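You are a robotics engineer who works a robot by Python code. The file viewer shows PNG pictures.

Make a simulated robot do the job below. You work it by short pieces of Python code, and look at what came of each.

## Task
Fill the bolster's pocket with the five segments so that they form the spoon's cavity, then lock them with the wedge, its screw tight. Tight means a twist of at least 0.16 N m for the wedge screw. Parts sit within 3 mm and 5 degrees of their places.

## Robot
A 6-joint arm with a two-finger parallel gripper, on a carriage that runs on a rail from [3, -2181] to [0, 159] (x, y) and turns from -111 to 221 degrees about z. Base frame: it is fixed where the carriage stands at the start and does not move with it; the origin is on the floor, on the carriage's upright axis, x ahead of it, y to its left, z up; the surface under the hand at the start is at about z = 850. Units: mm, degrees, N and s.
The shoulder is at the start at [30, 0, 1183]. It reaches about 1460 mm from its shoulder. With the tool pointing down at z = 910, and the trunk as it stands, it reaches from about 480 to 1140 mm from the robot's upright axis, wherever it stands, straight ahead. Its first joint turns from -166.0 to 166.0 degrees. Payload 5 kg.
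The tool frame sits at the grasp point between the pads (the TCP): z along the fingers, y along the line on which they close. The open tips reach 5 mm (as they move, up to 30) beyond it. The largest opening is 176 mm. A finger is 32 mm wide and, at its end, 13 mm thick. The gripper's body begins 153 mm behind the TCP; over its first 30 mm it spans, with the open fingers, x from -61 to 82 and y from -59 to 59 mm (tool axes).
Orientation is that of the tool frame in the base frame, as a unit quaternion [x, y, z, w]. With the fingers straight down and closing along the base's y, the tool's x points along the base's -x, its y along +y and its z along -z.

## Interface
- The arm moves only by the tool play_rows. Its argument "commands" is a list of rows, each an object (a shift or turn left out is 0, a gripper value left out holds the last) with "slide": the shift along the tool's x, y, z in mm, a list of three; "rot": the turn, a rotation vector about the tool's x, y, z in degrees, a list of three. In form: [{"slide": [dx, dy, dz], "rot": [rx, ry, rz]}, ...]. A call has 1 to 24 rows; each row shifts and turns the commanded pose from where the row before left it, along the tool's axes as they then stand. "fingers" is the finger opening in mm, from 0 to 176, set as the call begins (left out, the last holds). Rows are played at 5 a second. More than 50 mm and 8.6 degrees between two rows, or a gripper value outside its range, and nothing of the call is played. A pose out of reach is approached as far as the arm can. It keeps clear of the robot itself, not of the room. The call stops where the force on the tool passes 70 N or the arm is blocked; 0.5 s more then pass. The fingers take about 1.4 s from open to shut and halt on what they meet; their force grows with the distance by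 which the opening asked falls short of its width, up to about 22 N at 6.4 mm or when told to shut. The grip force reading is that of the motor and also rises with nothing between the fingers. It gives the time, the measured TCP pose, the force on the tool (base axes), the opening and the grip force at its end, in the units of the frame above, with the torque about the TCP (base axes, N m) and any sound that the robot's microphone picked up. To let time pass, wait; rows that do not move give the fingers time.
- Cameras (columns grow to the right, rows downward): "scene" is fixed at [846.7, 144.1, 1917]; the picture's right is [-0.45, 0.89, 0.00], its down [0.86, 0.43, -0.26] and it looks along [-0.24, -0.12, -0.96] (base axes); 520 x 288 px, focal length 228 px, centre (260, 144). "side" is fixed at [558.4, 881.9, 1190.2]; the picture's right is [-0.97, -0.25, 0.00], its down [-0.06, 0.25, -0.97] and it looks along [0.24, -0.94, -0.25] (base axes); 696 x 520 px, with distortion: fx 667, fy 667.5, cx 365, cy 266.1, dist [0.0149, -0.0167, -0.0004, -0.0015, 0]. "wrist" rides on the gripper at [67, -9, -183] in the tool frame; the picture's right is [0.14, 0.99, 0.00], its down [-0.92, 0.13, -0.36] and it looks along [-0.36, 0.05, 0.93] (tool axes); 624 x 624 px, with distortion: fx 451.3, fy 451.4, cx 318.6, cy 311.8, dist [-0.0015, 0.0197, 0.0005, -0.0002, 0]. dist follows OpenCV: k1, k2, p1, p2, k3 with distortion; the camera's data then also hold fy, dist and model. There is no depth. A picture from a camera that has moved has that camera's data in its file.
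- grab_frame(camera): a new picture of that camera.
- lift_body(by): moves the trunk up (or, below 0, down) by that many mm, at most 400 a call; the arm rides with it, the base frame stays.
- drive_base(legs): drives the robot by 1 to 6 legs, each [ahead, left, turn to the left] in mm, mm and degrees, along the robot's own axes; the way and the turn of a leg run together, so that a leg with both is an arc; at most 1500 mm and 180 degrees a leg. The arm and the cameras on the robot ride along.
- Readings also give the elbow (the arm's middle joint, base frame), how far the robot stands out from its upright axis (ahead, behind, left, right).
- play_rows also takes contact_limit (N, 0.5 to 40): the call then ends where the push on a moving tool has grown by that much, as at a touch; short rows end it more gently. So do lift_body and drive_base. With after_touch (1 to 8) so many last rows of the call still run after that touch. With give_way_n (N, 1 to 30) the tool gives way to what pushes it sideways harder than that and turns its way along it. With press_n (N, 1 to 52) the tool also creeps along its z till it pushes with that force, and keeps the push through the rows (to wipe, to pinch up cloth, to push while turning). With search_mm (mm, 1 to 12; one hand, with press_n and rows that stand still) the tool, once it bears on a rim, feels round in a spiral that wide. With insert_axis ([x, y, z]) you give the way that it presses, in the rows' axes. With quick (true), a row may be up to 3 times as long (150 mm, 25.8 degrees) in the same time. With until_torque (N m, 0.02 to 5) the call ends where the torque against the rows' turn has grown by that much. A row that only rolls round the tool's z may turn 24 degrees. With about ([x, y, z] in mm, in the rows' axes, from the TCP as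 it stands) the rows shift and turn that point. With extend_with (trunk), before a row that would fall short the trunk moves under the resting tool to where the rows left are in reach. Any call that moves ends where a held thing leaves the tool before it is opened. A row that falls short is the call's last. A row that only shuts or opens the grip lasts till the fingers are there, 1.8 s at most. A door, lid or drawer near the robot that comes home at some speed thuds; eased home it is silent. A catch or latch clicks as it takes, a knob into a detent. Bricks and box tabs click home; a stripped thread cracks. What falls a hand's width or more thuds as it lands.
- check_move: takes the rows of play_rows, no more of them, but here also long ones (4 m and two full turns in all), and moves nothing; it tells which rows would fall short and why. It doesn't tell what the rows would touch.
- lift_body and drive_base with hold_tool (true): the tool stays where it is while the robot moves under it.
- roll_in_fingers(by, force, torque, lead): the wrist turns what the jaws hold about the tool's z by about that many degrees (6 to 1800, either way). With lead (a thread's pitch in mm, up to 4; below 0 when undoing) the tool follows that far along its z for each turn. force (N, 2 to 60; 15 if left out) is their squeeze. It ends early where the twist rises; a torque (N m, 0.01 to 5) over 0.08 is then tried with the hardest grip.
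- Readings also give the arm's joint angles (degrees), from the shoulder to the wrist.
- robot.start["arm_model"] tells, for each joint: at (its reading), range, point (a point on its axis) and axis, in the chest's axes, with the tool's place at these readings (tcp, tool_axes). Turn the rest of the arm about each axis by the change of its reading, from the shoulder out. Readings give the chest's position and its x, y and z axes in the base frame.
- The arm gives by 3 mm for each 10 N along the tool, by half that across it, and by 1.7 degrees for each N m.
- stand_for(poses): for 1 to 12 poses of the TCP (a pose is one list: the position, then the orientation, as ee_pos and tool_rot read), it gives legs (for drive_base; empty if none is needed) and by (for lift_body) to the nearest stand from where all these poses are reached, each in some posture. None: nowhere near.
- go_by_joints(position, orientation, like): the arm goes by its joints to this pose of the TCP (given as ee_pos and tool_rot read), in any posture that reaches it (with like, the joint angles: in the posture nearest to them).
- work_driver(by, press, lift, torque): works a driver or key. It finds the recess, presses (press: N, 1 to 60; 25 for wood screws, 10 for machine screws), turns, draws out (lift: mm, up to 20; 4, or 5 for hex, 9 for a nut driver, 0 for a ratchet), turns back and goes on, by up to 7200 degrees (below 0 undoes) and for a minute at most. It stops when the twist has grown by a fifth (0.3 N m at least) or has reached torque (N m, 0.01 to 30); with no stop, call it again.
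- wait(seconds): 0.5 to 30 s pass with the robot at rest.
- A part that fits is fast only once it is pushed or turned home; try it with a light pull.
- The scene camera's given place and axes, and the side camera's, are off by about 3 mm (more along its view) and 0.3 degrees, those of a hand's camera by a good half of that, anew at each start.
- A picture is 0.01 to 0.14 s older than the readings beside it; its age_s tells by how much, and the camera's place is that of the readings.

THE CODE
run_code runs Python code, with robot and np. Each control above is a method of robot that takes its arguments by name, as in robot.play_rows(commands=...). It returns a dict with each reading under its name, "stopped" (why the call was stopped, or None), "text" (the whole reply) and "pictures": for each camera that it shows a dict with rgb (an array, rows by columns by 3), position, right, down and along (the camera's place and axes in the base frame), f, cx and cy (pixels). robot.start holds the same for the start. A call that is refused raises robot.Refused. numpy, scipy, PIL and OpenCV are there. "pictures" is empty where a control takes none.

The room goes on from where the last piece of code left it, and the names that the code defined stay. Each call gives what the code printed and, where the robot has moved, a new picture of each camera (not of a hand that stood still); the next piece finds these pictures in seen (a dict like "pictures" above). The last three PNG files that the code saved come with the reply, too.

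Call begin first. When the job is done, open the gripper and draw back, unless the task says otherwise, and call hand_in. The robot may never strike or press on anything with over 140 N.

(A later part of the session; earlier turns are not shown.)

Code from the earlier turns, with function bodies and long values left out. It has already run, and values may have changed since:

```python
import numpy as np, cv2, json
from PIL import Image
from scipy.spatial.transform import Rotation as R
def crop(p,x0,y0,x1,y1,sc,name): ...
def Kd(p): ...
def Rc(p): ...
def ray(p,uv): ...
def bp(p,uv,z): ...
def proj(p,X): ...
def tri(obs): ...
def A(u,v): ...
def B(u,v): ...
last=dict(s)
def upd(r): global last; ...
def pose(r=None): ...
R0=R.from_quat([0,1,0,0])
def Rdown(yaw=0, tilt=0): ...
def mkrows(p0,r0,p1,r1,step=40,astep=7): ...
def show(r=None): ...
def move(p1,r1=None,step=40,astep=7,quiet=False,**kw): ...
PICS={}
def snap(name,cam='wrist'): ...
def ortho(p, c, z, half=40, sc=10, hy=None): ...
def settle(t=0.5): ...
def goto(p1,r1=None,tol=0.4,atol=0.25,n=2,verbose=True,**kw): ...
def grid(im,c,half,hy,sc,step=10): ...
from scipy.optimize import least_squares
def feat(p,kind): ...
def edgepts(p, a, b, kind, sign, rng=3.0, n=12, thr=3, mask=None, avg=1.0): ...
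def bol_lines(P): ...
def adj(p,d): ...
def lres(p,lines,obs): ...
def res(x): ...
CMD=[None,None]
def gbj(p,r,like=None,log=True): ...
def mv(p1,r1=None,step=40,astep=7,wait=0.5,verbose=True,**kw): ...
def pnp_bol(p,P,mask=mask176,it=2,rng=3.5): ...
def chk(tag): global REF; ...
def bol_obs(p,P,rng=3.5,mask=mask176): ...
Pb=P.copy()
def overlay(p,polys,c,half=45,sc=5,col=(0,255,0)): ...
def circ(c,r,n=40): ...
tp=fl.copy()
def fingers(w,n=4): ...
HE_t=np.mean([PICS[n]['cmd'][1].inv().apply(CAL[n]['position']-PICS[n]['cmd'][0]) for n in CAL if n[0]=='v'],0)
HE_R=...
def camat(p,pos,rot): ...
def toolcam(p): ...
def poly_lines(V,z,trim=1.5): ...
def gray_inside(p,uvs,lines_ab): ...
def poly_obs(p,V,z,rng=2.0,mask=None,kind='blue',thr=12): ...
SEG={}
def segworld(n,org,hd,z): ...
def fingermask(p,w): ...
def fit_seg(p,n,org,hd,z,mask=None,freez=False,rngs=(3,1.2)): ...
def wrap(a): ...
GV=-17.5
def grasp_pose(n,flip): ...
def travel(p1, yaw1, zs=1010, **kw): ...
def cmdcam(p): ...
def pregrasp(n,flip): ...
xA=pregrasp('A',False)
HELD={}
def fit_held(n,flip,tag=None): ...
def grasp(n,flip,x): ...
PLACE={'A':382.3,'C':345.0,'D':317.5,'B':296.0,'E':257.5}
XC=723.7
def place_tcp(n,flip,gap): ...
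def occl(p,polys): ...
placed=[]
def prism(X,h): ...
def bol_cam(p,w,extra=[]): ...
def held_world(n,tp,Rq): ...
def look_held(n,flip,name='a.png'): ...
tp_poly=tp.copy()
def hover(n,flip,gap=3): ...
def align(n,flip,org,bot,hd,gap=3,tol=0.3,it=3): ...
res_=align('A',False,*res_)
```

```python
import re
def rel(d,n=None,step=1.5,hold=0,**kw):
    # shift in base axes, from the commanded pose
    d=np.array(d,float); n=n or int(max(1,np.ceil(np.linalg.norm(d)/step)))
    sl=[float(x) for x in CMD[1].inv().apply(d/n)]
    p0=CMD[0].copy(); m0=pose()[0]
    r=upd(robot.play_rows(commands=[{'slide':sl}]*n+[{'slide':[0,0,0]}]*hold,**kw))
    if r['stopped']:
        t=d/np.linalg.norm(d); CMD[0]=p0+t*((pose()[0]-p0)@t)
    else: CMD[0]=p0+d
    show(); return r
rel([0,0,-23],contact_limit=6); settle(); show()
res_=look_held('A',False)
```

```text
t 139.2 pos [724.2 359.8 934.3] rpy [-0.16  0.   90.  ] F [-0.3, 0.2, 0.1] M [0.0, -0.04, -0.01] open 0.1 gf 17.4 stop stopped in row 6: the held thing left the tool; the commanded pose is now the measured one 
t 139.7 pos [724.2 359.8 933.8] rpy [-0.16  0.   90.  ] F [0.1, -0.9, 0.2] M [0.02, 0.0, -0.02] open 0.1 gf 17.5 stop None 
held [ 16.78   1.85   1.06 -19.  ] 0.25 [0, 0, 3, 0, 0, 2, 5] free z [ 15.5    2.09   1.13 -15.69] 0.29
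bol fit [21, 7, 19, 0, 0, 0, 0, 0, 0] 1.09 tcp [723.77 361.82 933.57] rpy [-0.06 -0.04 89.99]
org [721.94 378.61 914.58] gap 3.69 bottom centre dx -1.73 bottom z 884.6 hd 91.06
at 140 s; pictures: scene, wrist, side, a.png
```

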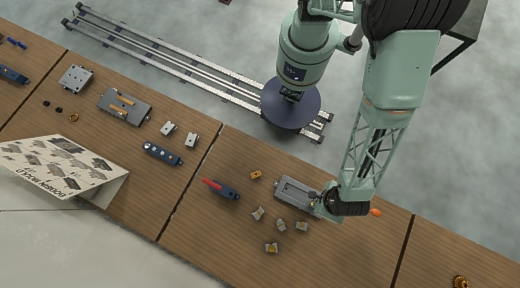

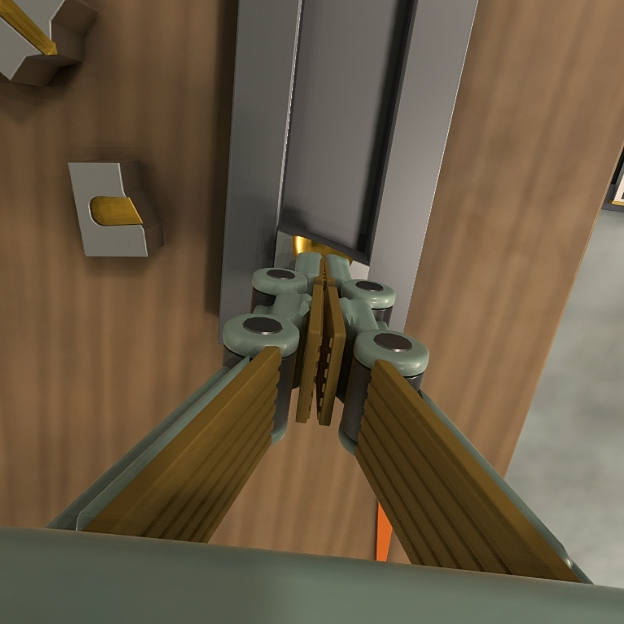

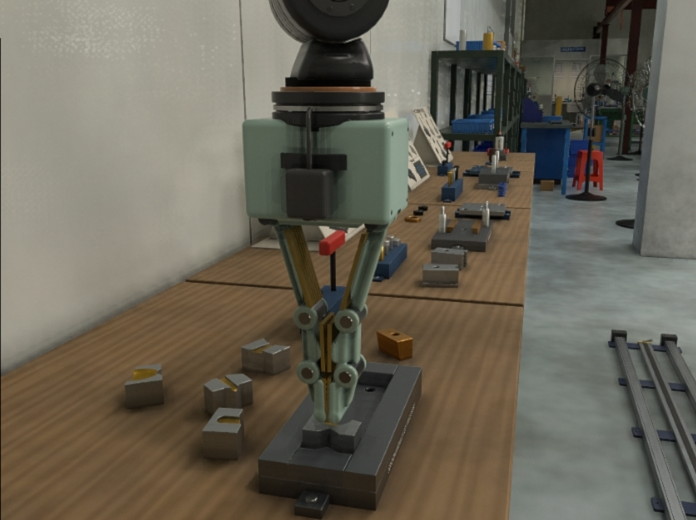

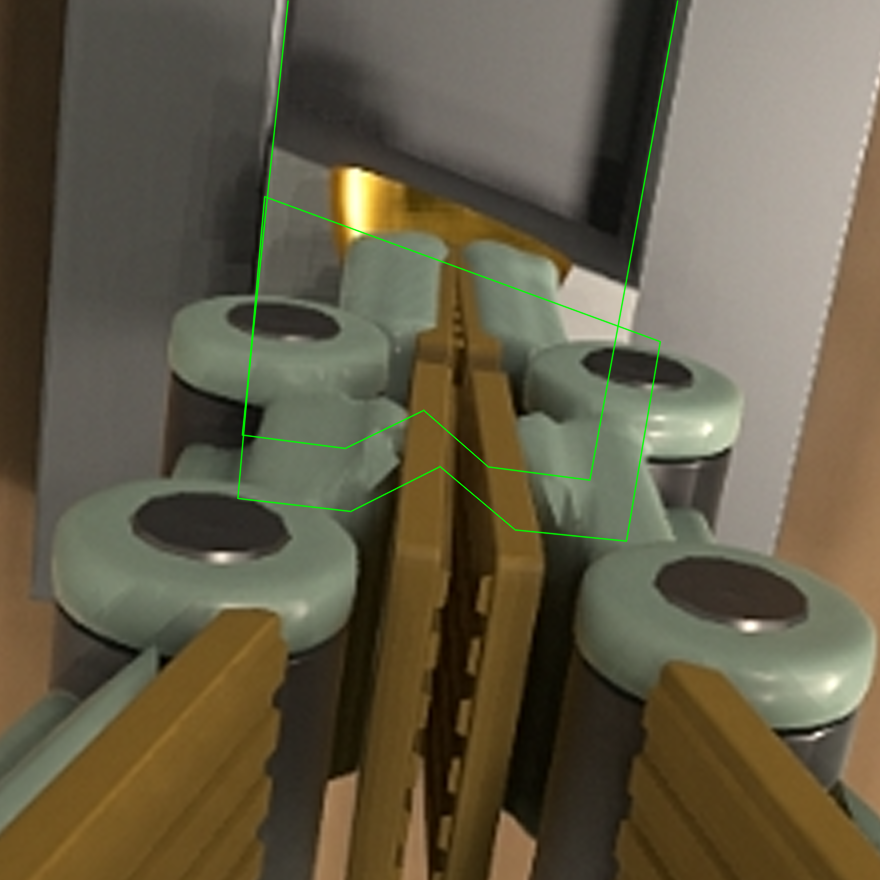

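```python
print(last['text'])
CMD[0],CMD[1]=pose()
mv([724,361,960],Rdown(90),verbose=False)
fingers(70)
gbj([724,340,945],Rdown(90));settle();show()
p=snap('afterA')
q,tp,Rq=bol_cam(p,70,[prism(segworld('A',[XC,379],90,899),15)])
x,rms,cnt=fit_seg(q,'A',[XC,379.3],90,898.5,fingermask(p,70),freez=True,rngs=(3.5,1.2));print(x,rms,cnt)
X=segworld('A',x[:2],x[2],x[3])
Image.fromarray(overlay(q,[X,tp_poly],X.mean(0),90,5)).save('a.png')
crop(snap('sideA','side'),250,340,430,500,5,'b.png')
```

```text
time_s: 139.7
ee_pos: [724.2, 359.8, 933.8]
tool_rot: [-0.707, 0.707, -0.001, 0.001]
ft_force: [0.1, -0.9, 0.2]
mean force: [-0.18, 0.38, -0.2]
moment: [0.02, 0.0, -0.02]
opening: 0.1
finger_force: 17.5
joint angles: [-27.5, 43.1, 0.0, 102.1, -0.3, 34.7, -62.2]
elbow: [455.3, 218.4, 1627.8]
trunk travel left (down, up): [-150.0, 200.0]
robot x, y, heading: [-1.7, 3.6, -0.1]
stands out: [795.0, 247.0, 427.0, 2412.0]
chest position: [-0.3, -0.4, 1182.7]
chest axes: [[1.0, 0.0, 0.0], [0.0, 1.0, 0.0], [0.0, 0.0, 1.0]]
t 143.9 pos [723.4 339.7 944.7] rpy [ 0.08 -0.24 89.84] F [-0.6, -0.3, 0.2] M [-0.01, -0.03, 0.01] open 70.4 gf 0.0 stop None 
bol fit [22, 30, 19, 0, 0, 0, 0, 0, 0] 0.61 tcp [722.66 340.29 944.8 ] rpy [ 0.2  -0.22 89.94]
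[723.26 378.94  90.87 896.92] 0.3966855265479232 [1, 10, 0, 3, 0, 0, 16]
at 144 s; pictures: scene, wrist, side, a.png, b.png
```

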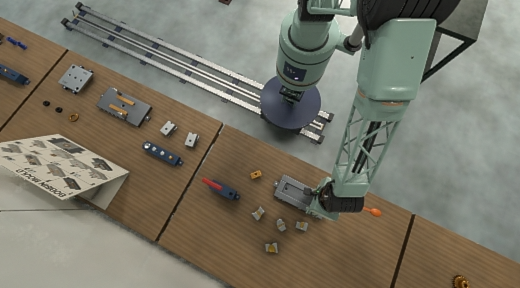

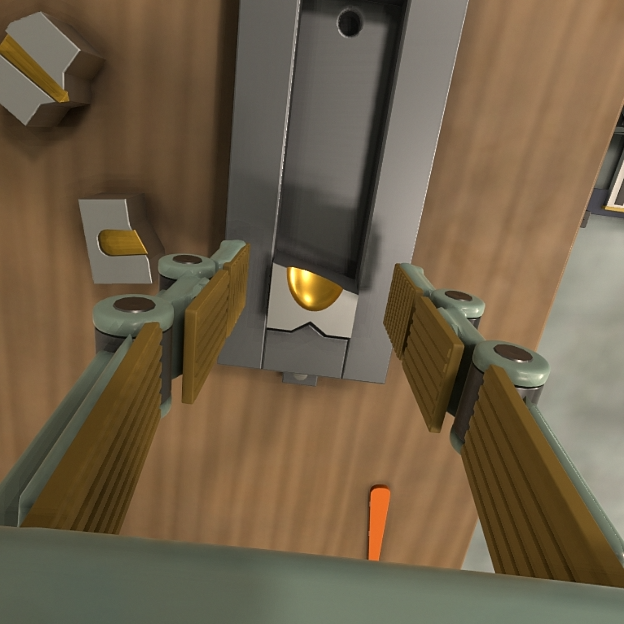

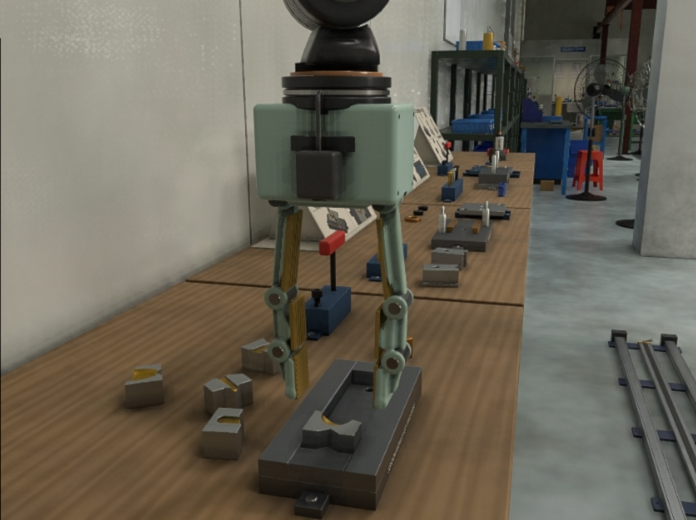

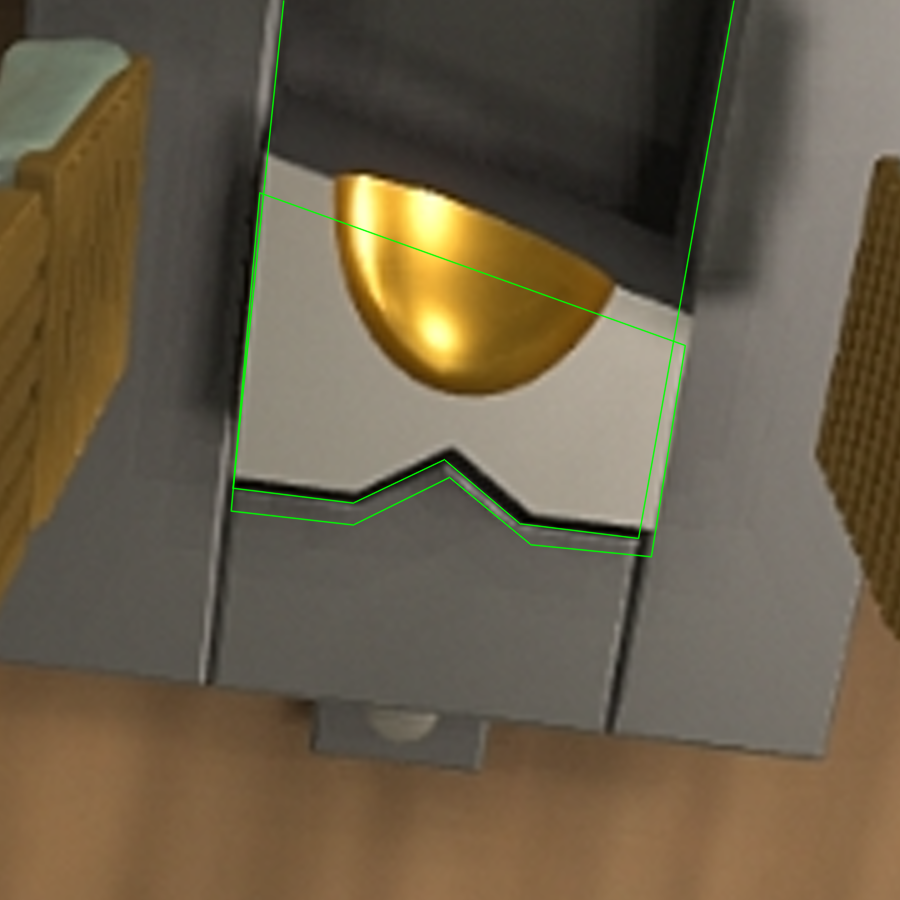

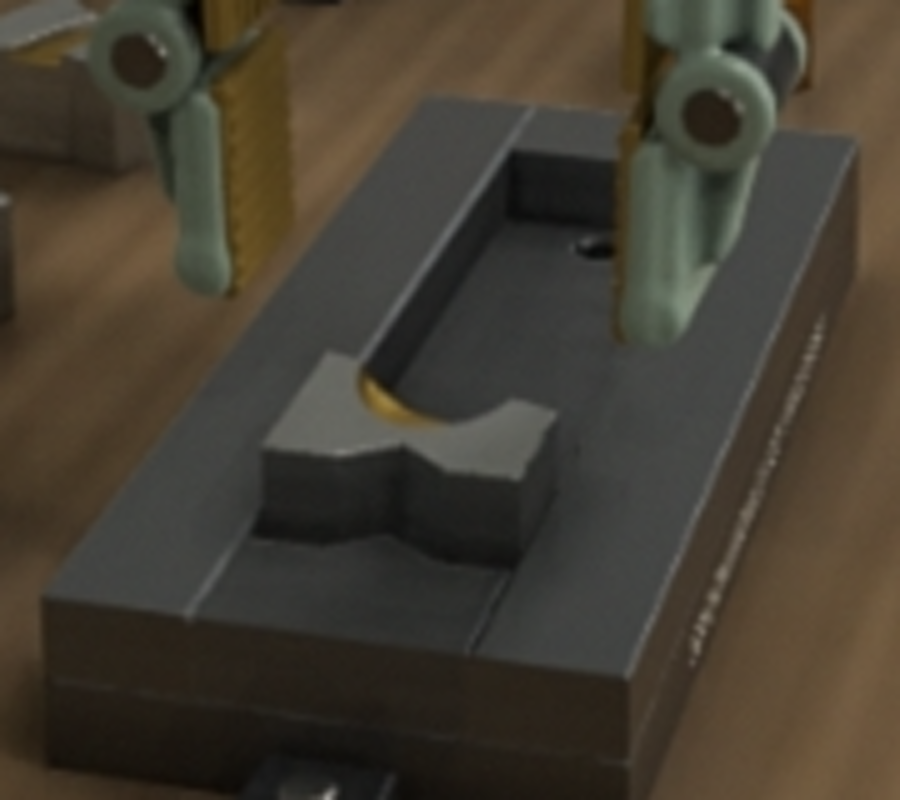

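```python
def seg6(n,x):
    X=segworld(n,[0,0],0,0)
    return R.from_euler('xyz',[x[4],x[5],x[2]],degrees=True).apply(X)+[x[0],x[1],x[3]]
def lines3(X,trim=1.5):
    V=X[:,:2];area=np.sum(V[:,0]*np.roll(V[:,1],-1)-np.roll(V[:,0],-1)*V[:,1]);out=[]
    for i in range(len(X)):
        a,b=X[i],X[(i+1)%len(X)]
        if area<0:a,b=b,a
        t=(b-a)/np.linalg.norm(b-a);out.append((a+t*trim,b-t*trim))
    return out
def fit6(cams,n,x0,rngs=(2.5,1.0),thr=8):
    x=np.array(x0,float)
    for rng in rngs:
        L=lines3(seg6(n,x));obs=[]
        for c,m in cams:
            ob=[]
            for a,b in L:
                e=edgepts(c,a,b,'blue',1,rng=rng,n=max(2,int(np.linalg.norm(b-a)/2)),mask=m,thr=thr,avg=0.6)
                if len(e):
                    nn=np.cross([0,0,1],b-a);nn/=np.linalg.norm(nn)
                    uv=np.round(proj(c,np.atleast_2d(bp(c,e,(a[2]+b[2])/2))+nn*1.5)).astype(int).clip(0,623)
                    e=e[feat(c,'chroma')[uv[:,1],uv[:,0]]<30]
                ob.append(e)
            obs.append(ob)
        xs=x.copy()
        oo=least_squares(lambda y:np.concatenate([lres(c,lines3(seg6(n,y)),ob) for (c,m),ob in zip(cams,obs)]+[(y-xs)*0.05]),x,loss='soft_l1',f_scale=0.4);x=oo.x
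    print(n,'6dof',x,round(np.std(oo.fun),2),[[len(e) for e in ob] for ob in obs])
    return x
cams=[(q,fingermask(p,70))]
mv([724,375,965],Rdown(30),verbose=False);gbj([700,365,950],Rdown(0));settle();p=snap('afterA2')
q2,_,_=bol_cam(p,70,[prism(segworld('A',[XC,376],90,899),15)]);cams.append((q2,fingermask(p,70)))
gbj([780,365,950],Rdown(0));settle();p=snap('afterA3')
q3,_,_=bol_cam(p,70,[prism(segworld('A',[XC,376],90,899),15)]);cams.append((q3,fingermask(p,70)))
x=fit6(cams,'A',[XC,375.5,90,899,0,0])
X=seg6('A',x)
Image.fromarray(np.hstack([overlay(c,[X],X.mean(0),65,4) for c,m in cams])).save('a.png')
```

```text
bol fit [0, 20, 16, 0, 6, 6, 6, 0, 0] 0.4 tcp [698.95 364.82 950.2 ] rpy [-0.1   0.1  -0.07]
bol fit [29, 29, 28, 0, 6, 6, 6, 0, 0] 0.53 tcp [779.67 364.76 949.89] rpy [-0.06  0.07  0.03]
A 6dof [723.45 374.56  89.96 897.98  -0.81  -0.29] 0.28 [[7, 11, 5, 4, 4, 5, 17], [7, 11, 5, 4, 4, 5, 17], [7, 11, 5, 4, 4, 5, 17]]
at 151 s; pictures: scene, wrist, side, a.png
```

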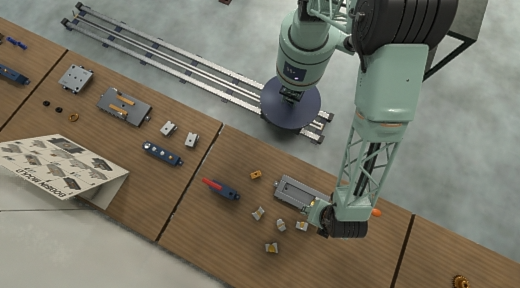

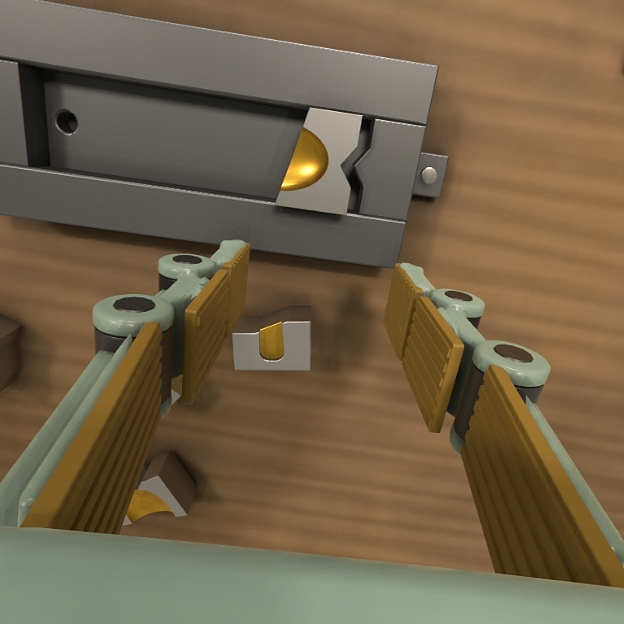

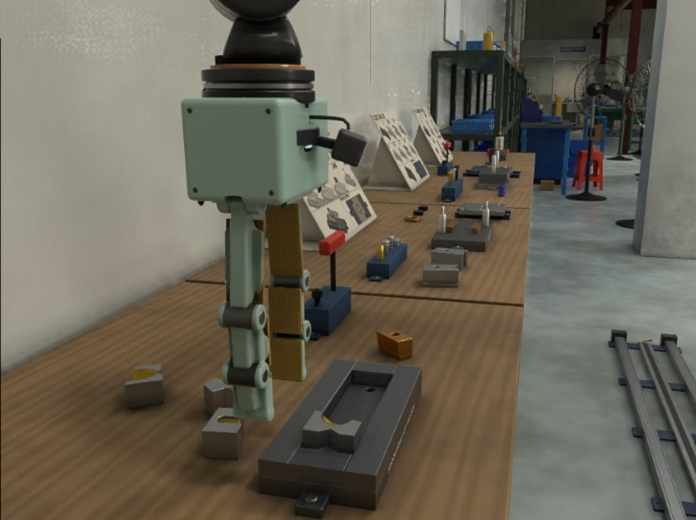

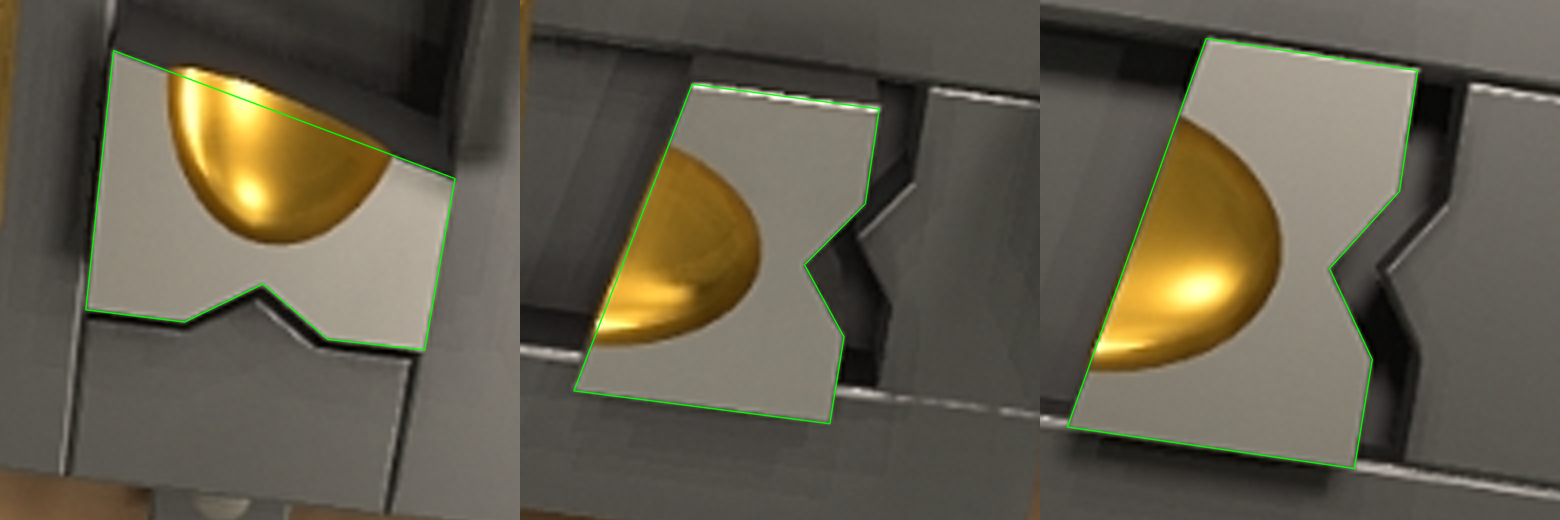

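```python
CMD[0],CMD[1]=np.array([780,365,950.]),Rdown(0)
mv([724.5,358,955],Rdown(90),verbose=False)
gbj([724.5,358.5,940],Rdown(90));settle()
gbj([724.5,358.5,916.5],Rdown(90));settle();show()
p=snap('tmp');q,tp,Rq=bol_cam(p,70,[prism(segworld('A',[XC,375],90,899),15)])
fingers(52,3);show();fingers(0,5);show()
settle(1);show()
im=fit_held('A',False,'tmp')
Image.fromarray(im).save('a.png')
crop(snap('sideA','side'),270,320,410,470,6,'b.png')
```

```text
t 156.9 pos [724.6 358.8 915.6] rpy [ 0.16  0.32 90.  ] F [-0.3, 0.4, -0.5] M [0.02, 0.02, 0.02] open 70.0 gf 0.1 stop None 
bol fit [19, 27, 17, 0, 0, 0, 0, 0, 0] 0.55 tcp [723.52 358.56 916.51] rpy [ 0.09  0.04 89.91]
t 157.8 pos [724.6 358.8 915.6] rpy [ 0.16  0.32 90.  ] F [-1.0, 0.6, 0.6] M [-0.02, -0.02, 0.01] open 52.1 gf 0.0 stop None 
t 159.2 pos [724.5 359.  915.6] rpy [ 0.    0.16 90.  ] F [0.0, 0.1, -0.6] M [-0.05, -0.01, 0.01] open 47.9 gf 21.8 stop None 
t 160.2 pos [724.5 358.9 915.6] rpy [ 0.    0.16 90.  ] F [0.1, 0.2, 0.0] M [-0.05, -0.02, 0.02] open 47.9 gf 21.4 stop None 
held [ 16.15  -0.13  -0.1  -19.  ] 0.18 [7, 11, 5, 4, 4, 5, 17] free z [ 16.09  -0.14  -0.11 -18.86] 0.19
at 160 s; pictures: scene, wrist, side, a.png, b.png
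```

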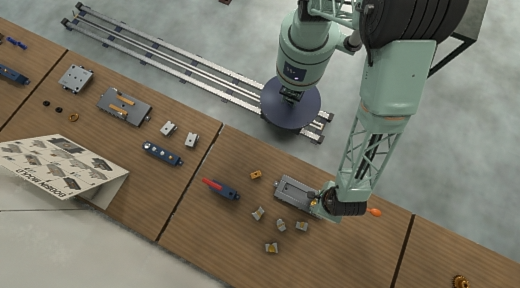

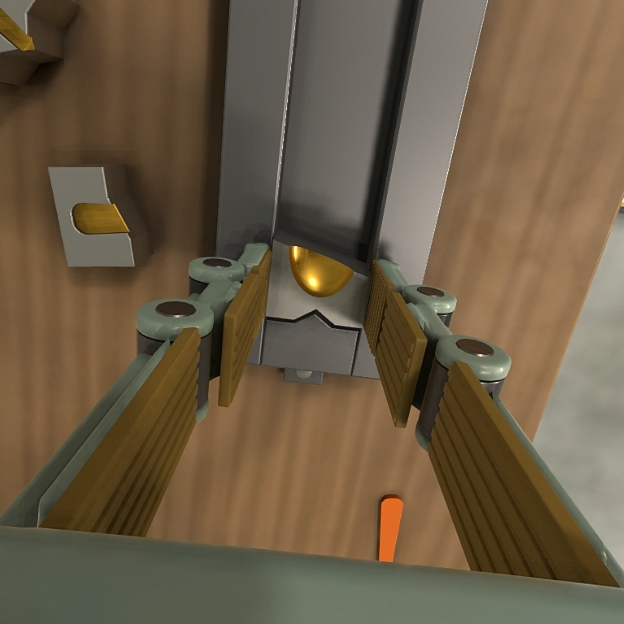

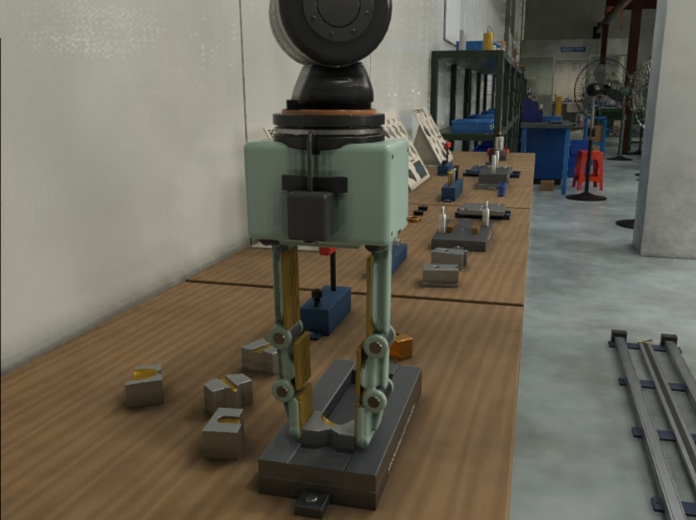

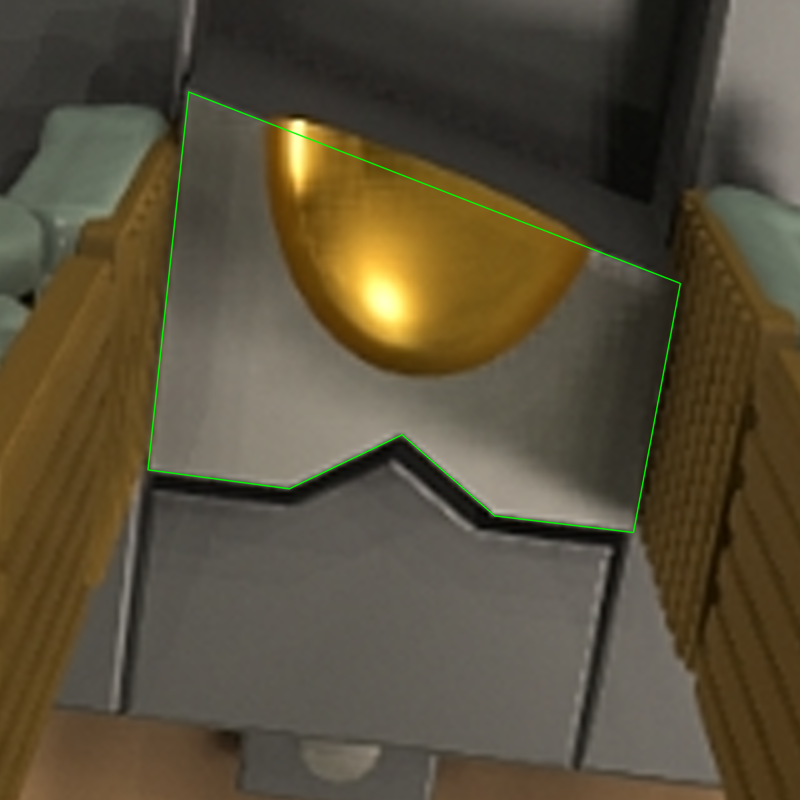

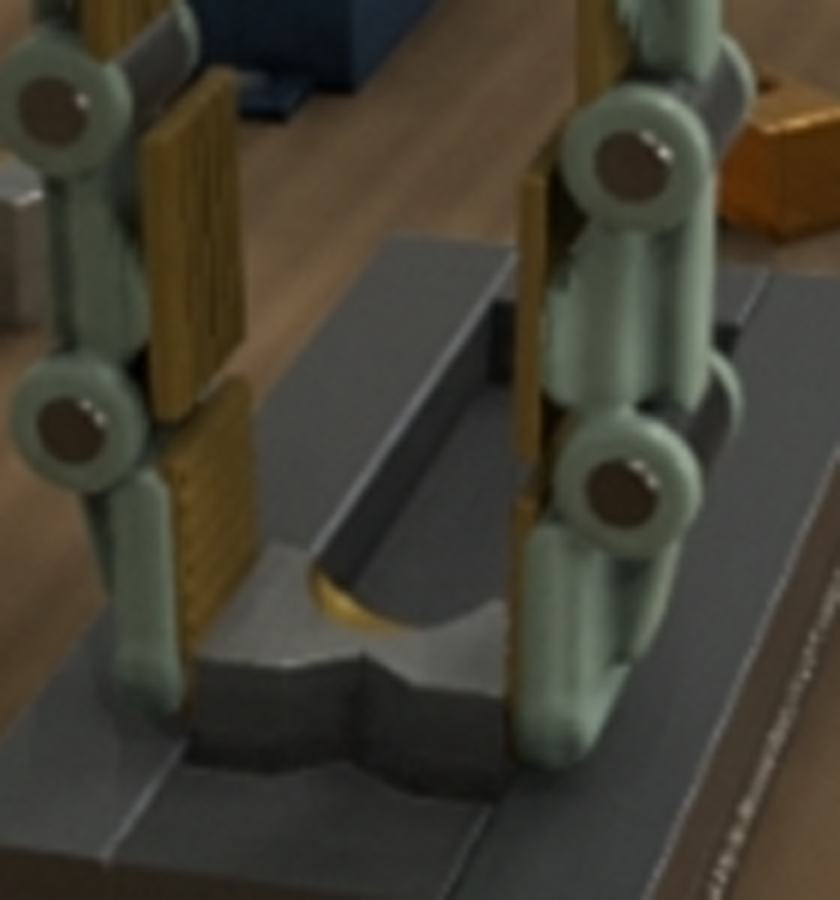

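```python
def mforce():
    r=settle(0.6); return np.array(r['mean force']),np.array(r['moment'])
rel([0,0,3],hold=2); print(mforce()); look_held('A',False)
for d in (1,1,1,-3,-1,-1,-1,3):
    rel([d,0,0],step=1,hold=1); print('   ',mforce()); look_held('A',False)
    if last['stopped'] or last['opening']<40: break
```

```text
t 161.2 pos [723.9 358.5 918.8] rpy [-0.    0.16 89.92] F [0.2, 0.1, -3.1] M [0.05, 0.03, -0.02] open 47.9 gf 21.5 stop None 
(array([ 0.07, -0.25, -3.57]), array([-0.01,  0.  ,  0.01]))
held [ 16.14  -0.13  -0.08 -19.  ] 0.18 [7, 11, 5, 4, 4, 5, 17] free z [ 16.06  -0.14  -0.09 -18.8 ] 0.18
bol fit [20, 16, 17, 0, 0, 0, 0, 0, 0] 0.56 tcp [723.45 358.75 918.38] rpy [ 0.1  -0.01 89.96]
org [723.56 374.89 899.38] gap 7.41 bottom centre dx -0.2 bottom z 869.4 hd 89.88
t 162.3 pos [724.4 358.3 918.6] rpy [ 0.08  0.08 90.  ] F [-2.7, 0.5, -3.2] M [0.04, 0.18, 0.01] open 47.9 gf 21.4 stop None 
    (array([-1.75,  0.09, -3.07]), array([0.03, 0.06, 0.05]))
held [ 16.15  -0.13  -0.09 -19.  ] 0.19 [7, 11, 5, 4, 4, 5, 17] free z [ 16.08  -0.14  -0.1  -18.83] 0.19
bol fit [20, 15, 18, 0, 0, 0, 0, 0, 0] 0.47 tcp [723.78 358.47 918.58] rpy [ 0.1   0.01 89.98]
org [723.88 374.61 899.58] gap 7.69 bottom centre dx 0.13 bottom z 869.6 hd 89.89
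t 163.3 pos [725.4 359.7 918.2] rpy [ 0.24  0.24 89.92] F [-2.2, -1.2, -3.2] M [0.02, 0.11, 0.01] open 47.9 gf 21.8 stop None 
    (array([-2.96, -0.62, -2.9 ]), array([-0.02,  0.09,  0.02]))
held [ 16.14  -0.13  -0.09 -19.  ] 0.18 [7, 11, 5, 4, 4, 5, 17] free z [ 16.1   -0.13  -0.1  -18.89] 0.18
bol fit [20, 15, 18, 0, 0, 0, 0, 0, 0] 0.64 tcp [723.81 358.55 918.57] rpy [ 0.15  0.04 89.98]
org [723.89 374.68 899.56] gap 7.62 bottom centre dx 0.11 bottom z 869.6 hd 89.89
t 164.4 pos [725.5 360.1 918.1] rpy [ 0.4   0.24 89.84] F [-4.4, -0.9, -3.7] M [-0.04, 0.13, 0.02] open 47.9 gf 21.3 stop None 
    (array([-5.55, -0.23, -3.53]), array([0.02, 0.19, 0.02]))
held [ 16.1   -0.11  -0.06 -19.  ] 0.19 [7, 11, 5, 4, 4, 5, 17] free z [ 16.09  -0.11  -0.07 -18.97] 0.19
bol fit [20, 15, 17, 0, 0, 0, 0, 0, 0] 0.75 tcp [723.96 358.85 918.81] rpy [ 0.38  0.   89.98]
org [723.95 374.95 899.81] gap 7.35 bottom centre dx 0.04 bottom z 869.8 hd 89.91
t 166.0 pos [725.2 359.9 918.2] rpy [ 0.16  0.16 89.84] F [-1.9, -0.1, -3.5] M [0.02, 0.02, 0.01] open 47.9 gf 21.8 stop None 
    (array([-0.3 ,  0.06, -3.58]), array([ 0.05, -0.02,  0.  ]))
held [ 16.1   -0.13  -0.09 -19.  ] 0.18 [7, 11, 5, 4, 4, 5, 17] free z [ 16.08  -0.13  -0.1  -18.95] 0.18
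bol fit [20, 15, 17, 0, 0, 0, 0, 0, 0] 0.53 tcp [723.73 359.1  918.59] rpy [ 0.07  0.01 89.97]
org [723.85 375.2  899.59] gap 7.1 bottom centre dx 0.11 bottom z 869.6 hd 89.88
t 167.1 pos [724.3 358.7 918.7] rpy [-0.32  0.   90.  ] F [2.8, 0.6, -3.4] M [0.06, -0.23, -0.01] open 47.9 gf 21.8 stop None 
    (array([ 2.54,  0.34, -3.67]), array([-0.01, -0.07,  0.04]))
held [ 16.14  -0.16  -0.09 -19.  ] 0.16 [7, 11, 5, 4, 4, 5, 17] free z [ 16.05  -0.17  -0.11 -18.77] 0.16
bol fit [20, 16, 18, 0, 0, 0, 0, 0, 0] 0.55 tcp [723.1  358.47 918.56] rpy [-0.04  0.   89.99]
org [723.28 374.6  899.56] gap 7.7 bottom centre dx -0.4 bottom z 869.6 hd 89.9
t 168.2 pos [724.1 358.7 918.9] rpy [-0.57  0.08 89.84] F [5.7, -0.8, -4.4] M [-0.02, -0.26, 0.02] open 47.9 gf 21.1 stop None 
    (array([ 6.19, -0.5 , -3.6 ]), array([-0.05, -0.21,  0.05]))
held [ 16.12  -0.17  -0.1  -19.  ] 0.17 [7, 11, 5, 4, 4, 5, 17] free z [ 16.03  -0.18  -0.12 -18.72] 0.17
bol fit [20, 16, 18, 0, 0, 0, 0, 0, 0] 0.48 tcp [723.02 358.41 918.7 ] rpy [-0.17  0.01 90.01]
org [723.24 374.53 899.7 ] gap 7.77 bottom centre dx -0.37 bottom z 869.7 hd 89.91
t 169.3 pos [724.2 358.8 918.9] rpy [-0.57  0.08 90.  ] F [6.0, -1.0, -4.0] M [-0.05, -0.23, 0.04] open 47.9 gf 21.5 stop None 
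    (array([ 5.83, -0.99, -3.79]), array([-0.04, -0.23,  0.03]))
held [ 16.13  -0.17  -0.11 -19.  ] 0.17 [7, 11, 5, 4, 4, 5, 17] free z [ 16.06  -0.18  -0.12 -18.78] 0.17
bol fit [20, 16, 18, 0, 0, 0, 0, 0, 0] 0.51 tcp [722.99 358.42 918.69] rpy [-0.2   0.02 90.01]
org [723.22 374.55 899.69] gap 7.75 bottom centre dx -0.37 bottom z 869.7 hd 89.9
t 170.8 pos [724.5 359.1 918.8] rpy [ 0.    0.16 90.  ] F [1.0, 0.6, -2.5] M [-0.01, -0.05, -0.01] open 47.9 gf 21.5 stop None 
    (array([ 0.97, -0.15, -3.41]), array([ 0.01, -0.07, -0.02]))
held [ 16.12  -0.15  -0.12 -19.  ] 0.18 [7, 11, 5, 4, 4, 5, 17] free z [ 16.05  -0.15  -0.13 -18.83] 0.18
bol fit [20, 17, 17, 0, 0, 0, 0, 0, 0] 0.69 tcp [723.17 358.76 918.72] rpy [ 0.05 -0.   89.97]
org [723.31 374.87 899.72] gap 7.43 bottom centre dx -0.42 bottom z 869.7 hd 89.86
at 171 s; pictures: scene, wrist, side, a.png
```

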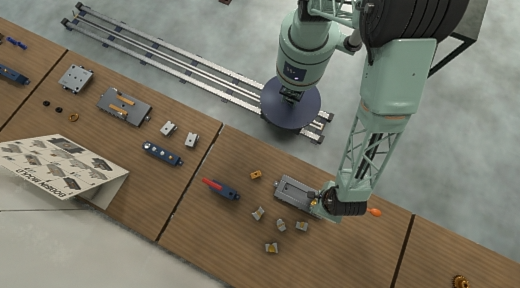

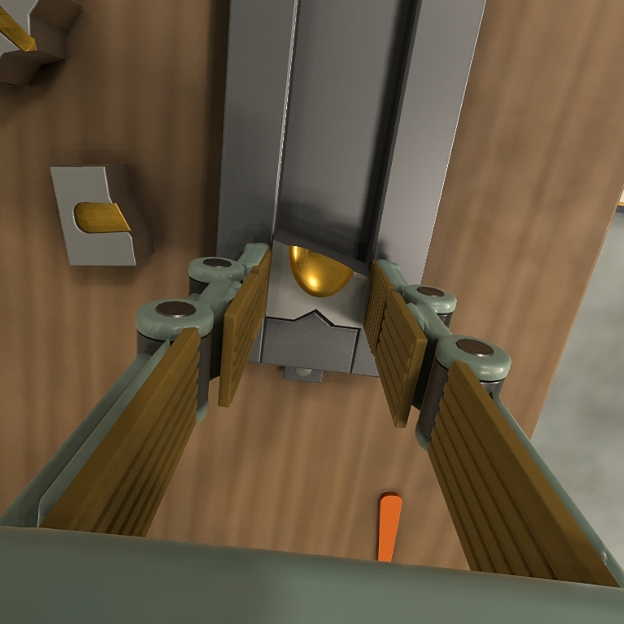

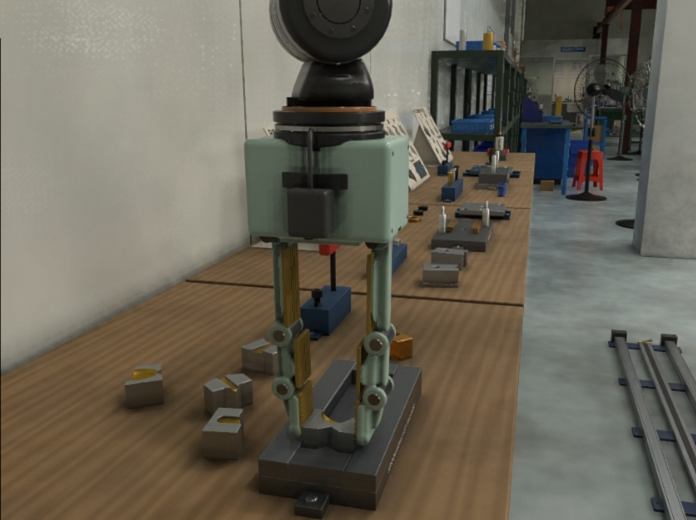

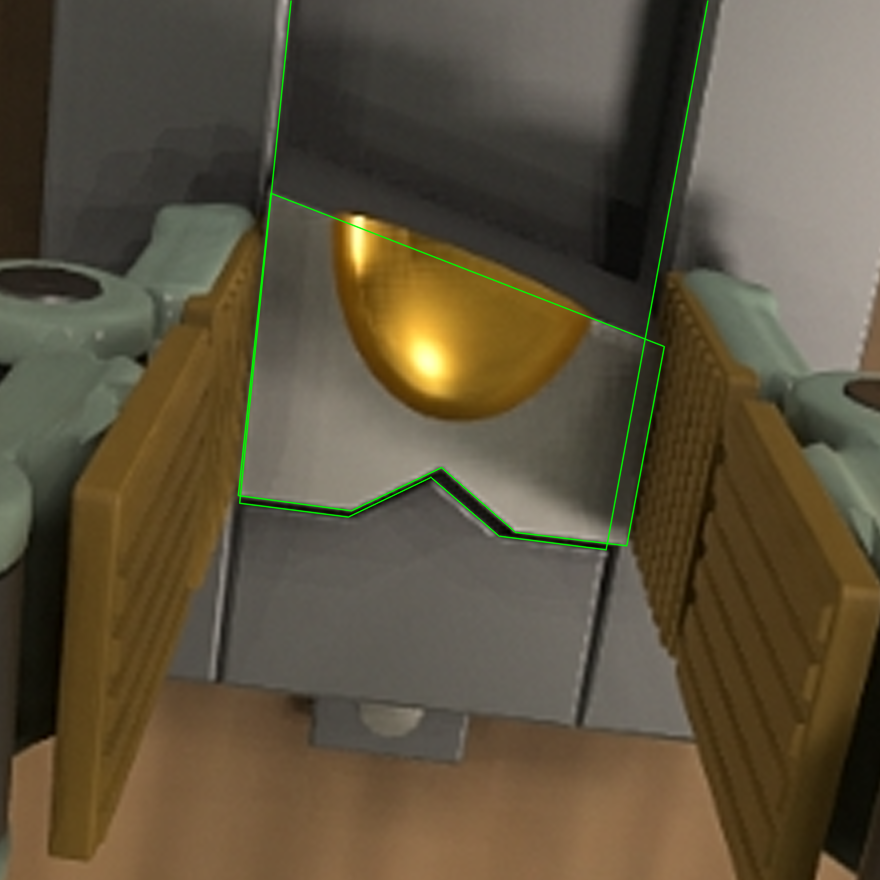

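```python
XOFF=-0.14
rel([0.5,0,0],hold=1)
rel([0,11,0],step=1,contact_limit=5); print(mforce()); res_=look_held('A',False)
```

```text
t 171.9 pos [724.5 359.  918.8] rpy [ 0.    0.16 90.  ] F [0.6, -0.1, -2.6] M [-0.03, 0.01, -0.02] open 47.9 gf 22.2 stop None 
t 174.6 pos [725.1 366.9 918.9] rpy [ 0.08  0.57 90.  ] F [-0.2, -1.0, -3.4] M [0.06, 0.02, 0.04] open 47.9 gf 21.8 stop stopped in row 11: the force on the tool changed by as much as was asked; the commanded pose now lies on the row's line, as far along as the tool got 
(array([-0.51, -1.16, -3.13]), array([-0.16,  0.17, -0.02]))
held [ 16.05  -0.15  -0.1  -19.  ] 0.16 [7, 11, 5, 4, 4, 5, 17] free z [ 16.08  -0.15  -0.1  -19.09] 0.16
bol fit [21, 13, 18, 0, 0, 0, 0, 0, 0] 0.43 tcp [723.57 366.21 919.44] rpy [ 0.03  0.13 90.04]
org [723.69 382.22 900.41] gap 0.08 bottom centre dx -0.01 bottom z 870.4 hd 89.94
at 175 s; pictures: scene, wrist, side, a.png
```

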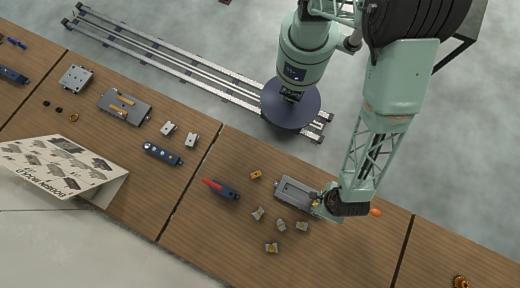

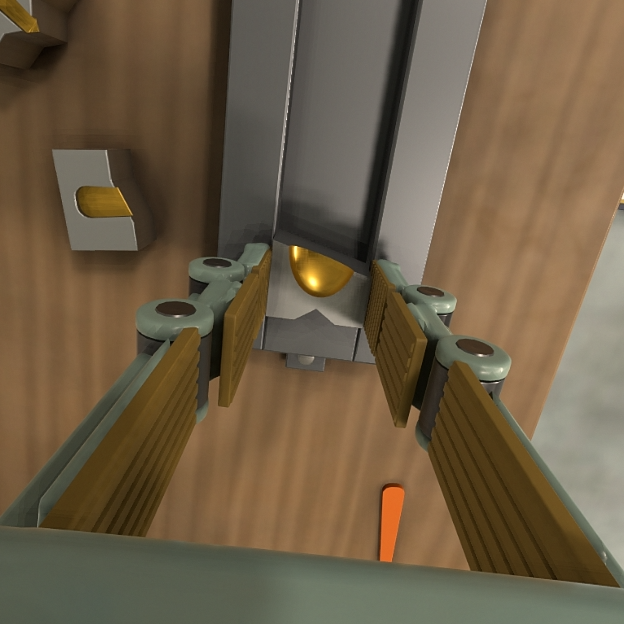

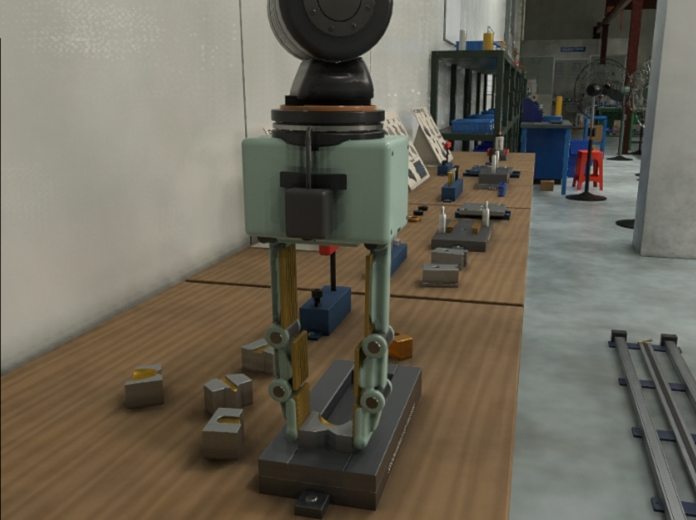

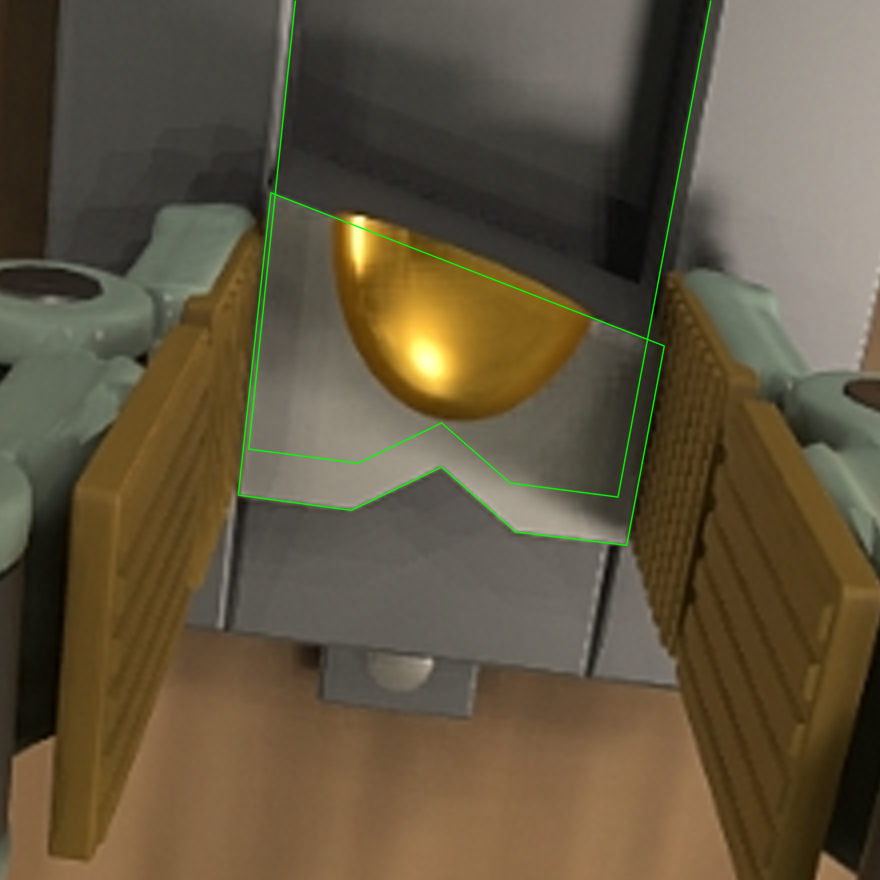

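```python
rel([0,0,-5],step=1,contact_limit=5); print(mforce()); res_=look_held('A',False,'b.png')
fingers(62,4);show()
rel([0,0,40],step=10)
placed.append('A')
xC=pregrasp('C',False)
```

```text
t 176.5 pos [724.8 365.8 916.7] rpy [ 0.08 -0.08 90.  ] F [-0.7, -0.1, 3.3] M [-0.08, 0.0, -0.03] open 47.9 gf 22.1 stop None 
(array([-0.78, -0.34,  2.51]), array([-0.19, -0.11,  0.06]))
held [ 16.06  -0.13  -0.08 -19.  ] 0.17 [7, 11, 5, 4, 4, 5, 17] free z [ 16.08  -0.13  -0.08 -19.07] 0.17
bol fit [20, 14, 17, 0, 0, 0, 0, 0, 0] 0.62 tcp [723.71 366.   916.45] rpy [ 0.07 -0.01 90.04]
org [723.8  382.06 897.46] gap 0.24 bottom centre dx 0.07 bottom z 867.5 hd 89.96
t 178.2 pos [725.4 366.2 915.9] rpy [-0.16  0.16 90.  ] F [0.5, -0.7, 0.3] M [-0.01, 0.0, -0.01] open 62.7 gf 0.1 stop None 
t 179.4 pos [725.2 366.8 955.9] rpy [-0.16  0.16 90.  ] F [-0.5, 0.1, 0.3] M [-0.02, 0.02, 0.03] open 62.7 gf 0.0 stop None 
t 184.3 pos [967.7 259.9 923.8] rpy [-0.25 -0.04 33.1 ] F [-0.8, -0.2, 0.8] M [-0.02, 0.01, 0.0] open 69.5 gf 0.0 stop None 
fit [984.43 270.06  33.08 879.4 ] 0.2002061686818209 [5, 2, 2, 5, 18, 6, 12] was [982.93 269.05] 33.025317601880275
at 184 s; pictures: scene, wrist, side, b.png, a.png
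```

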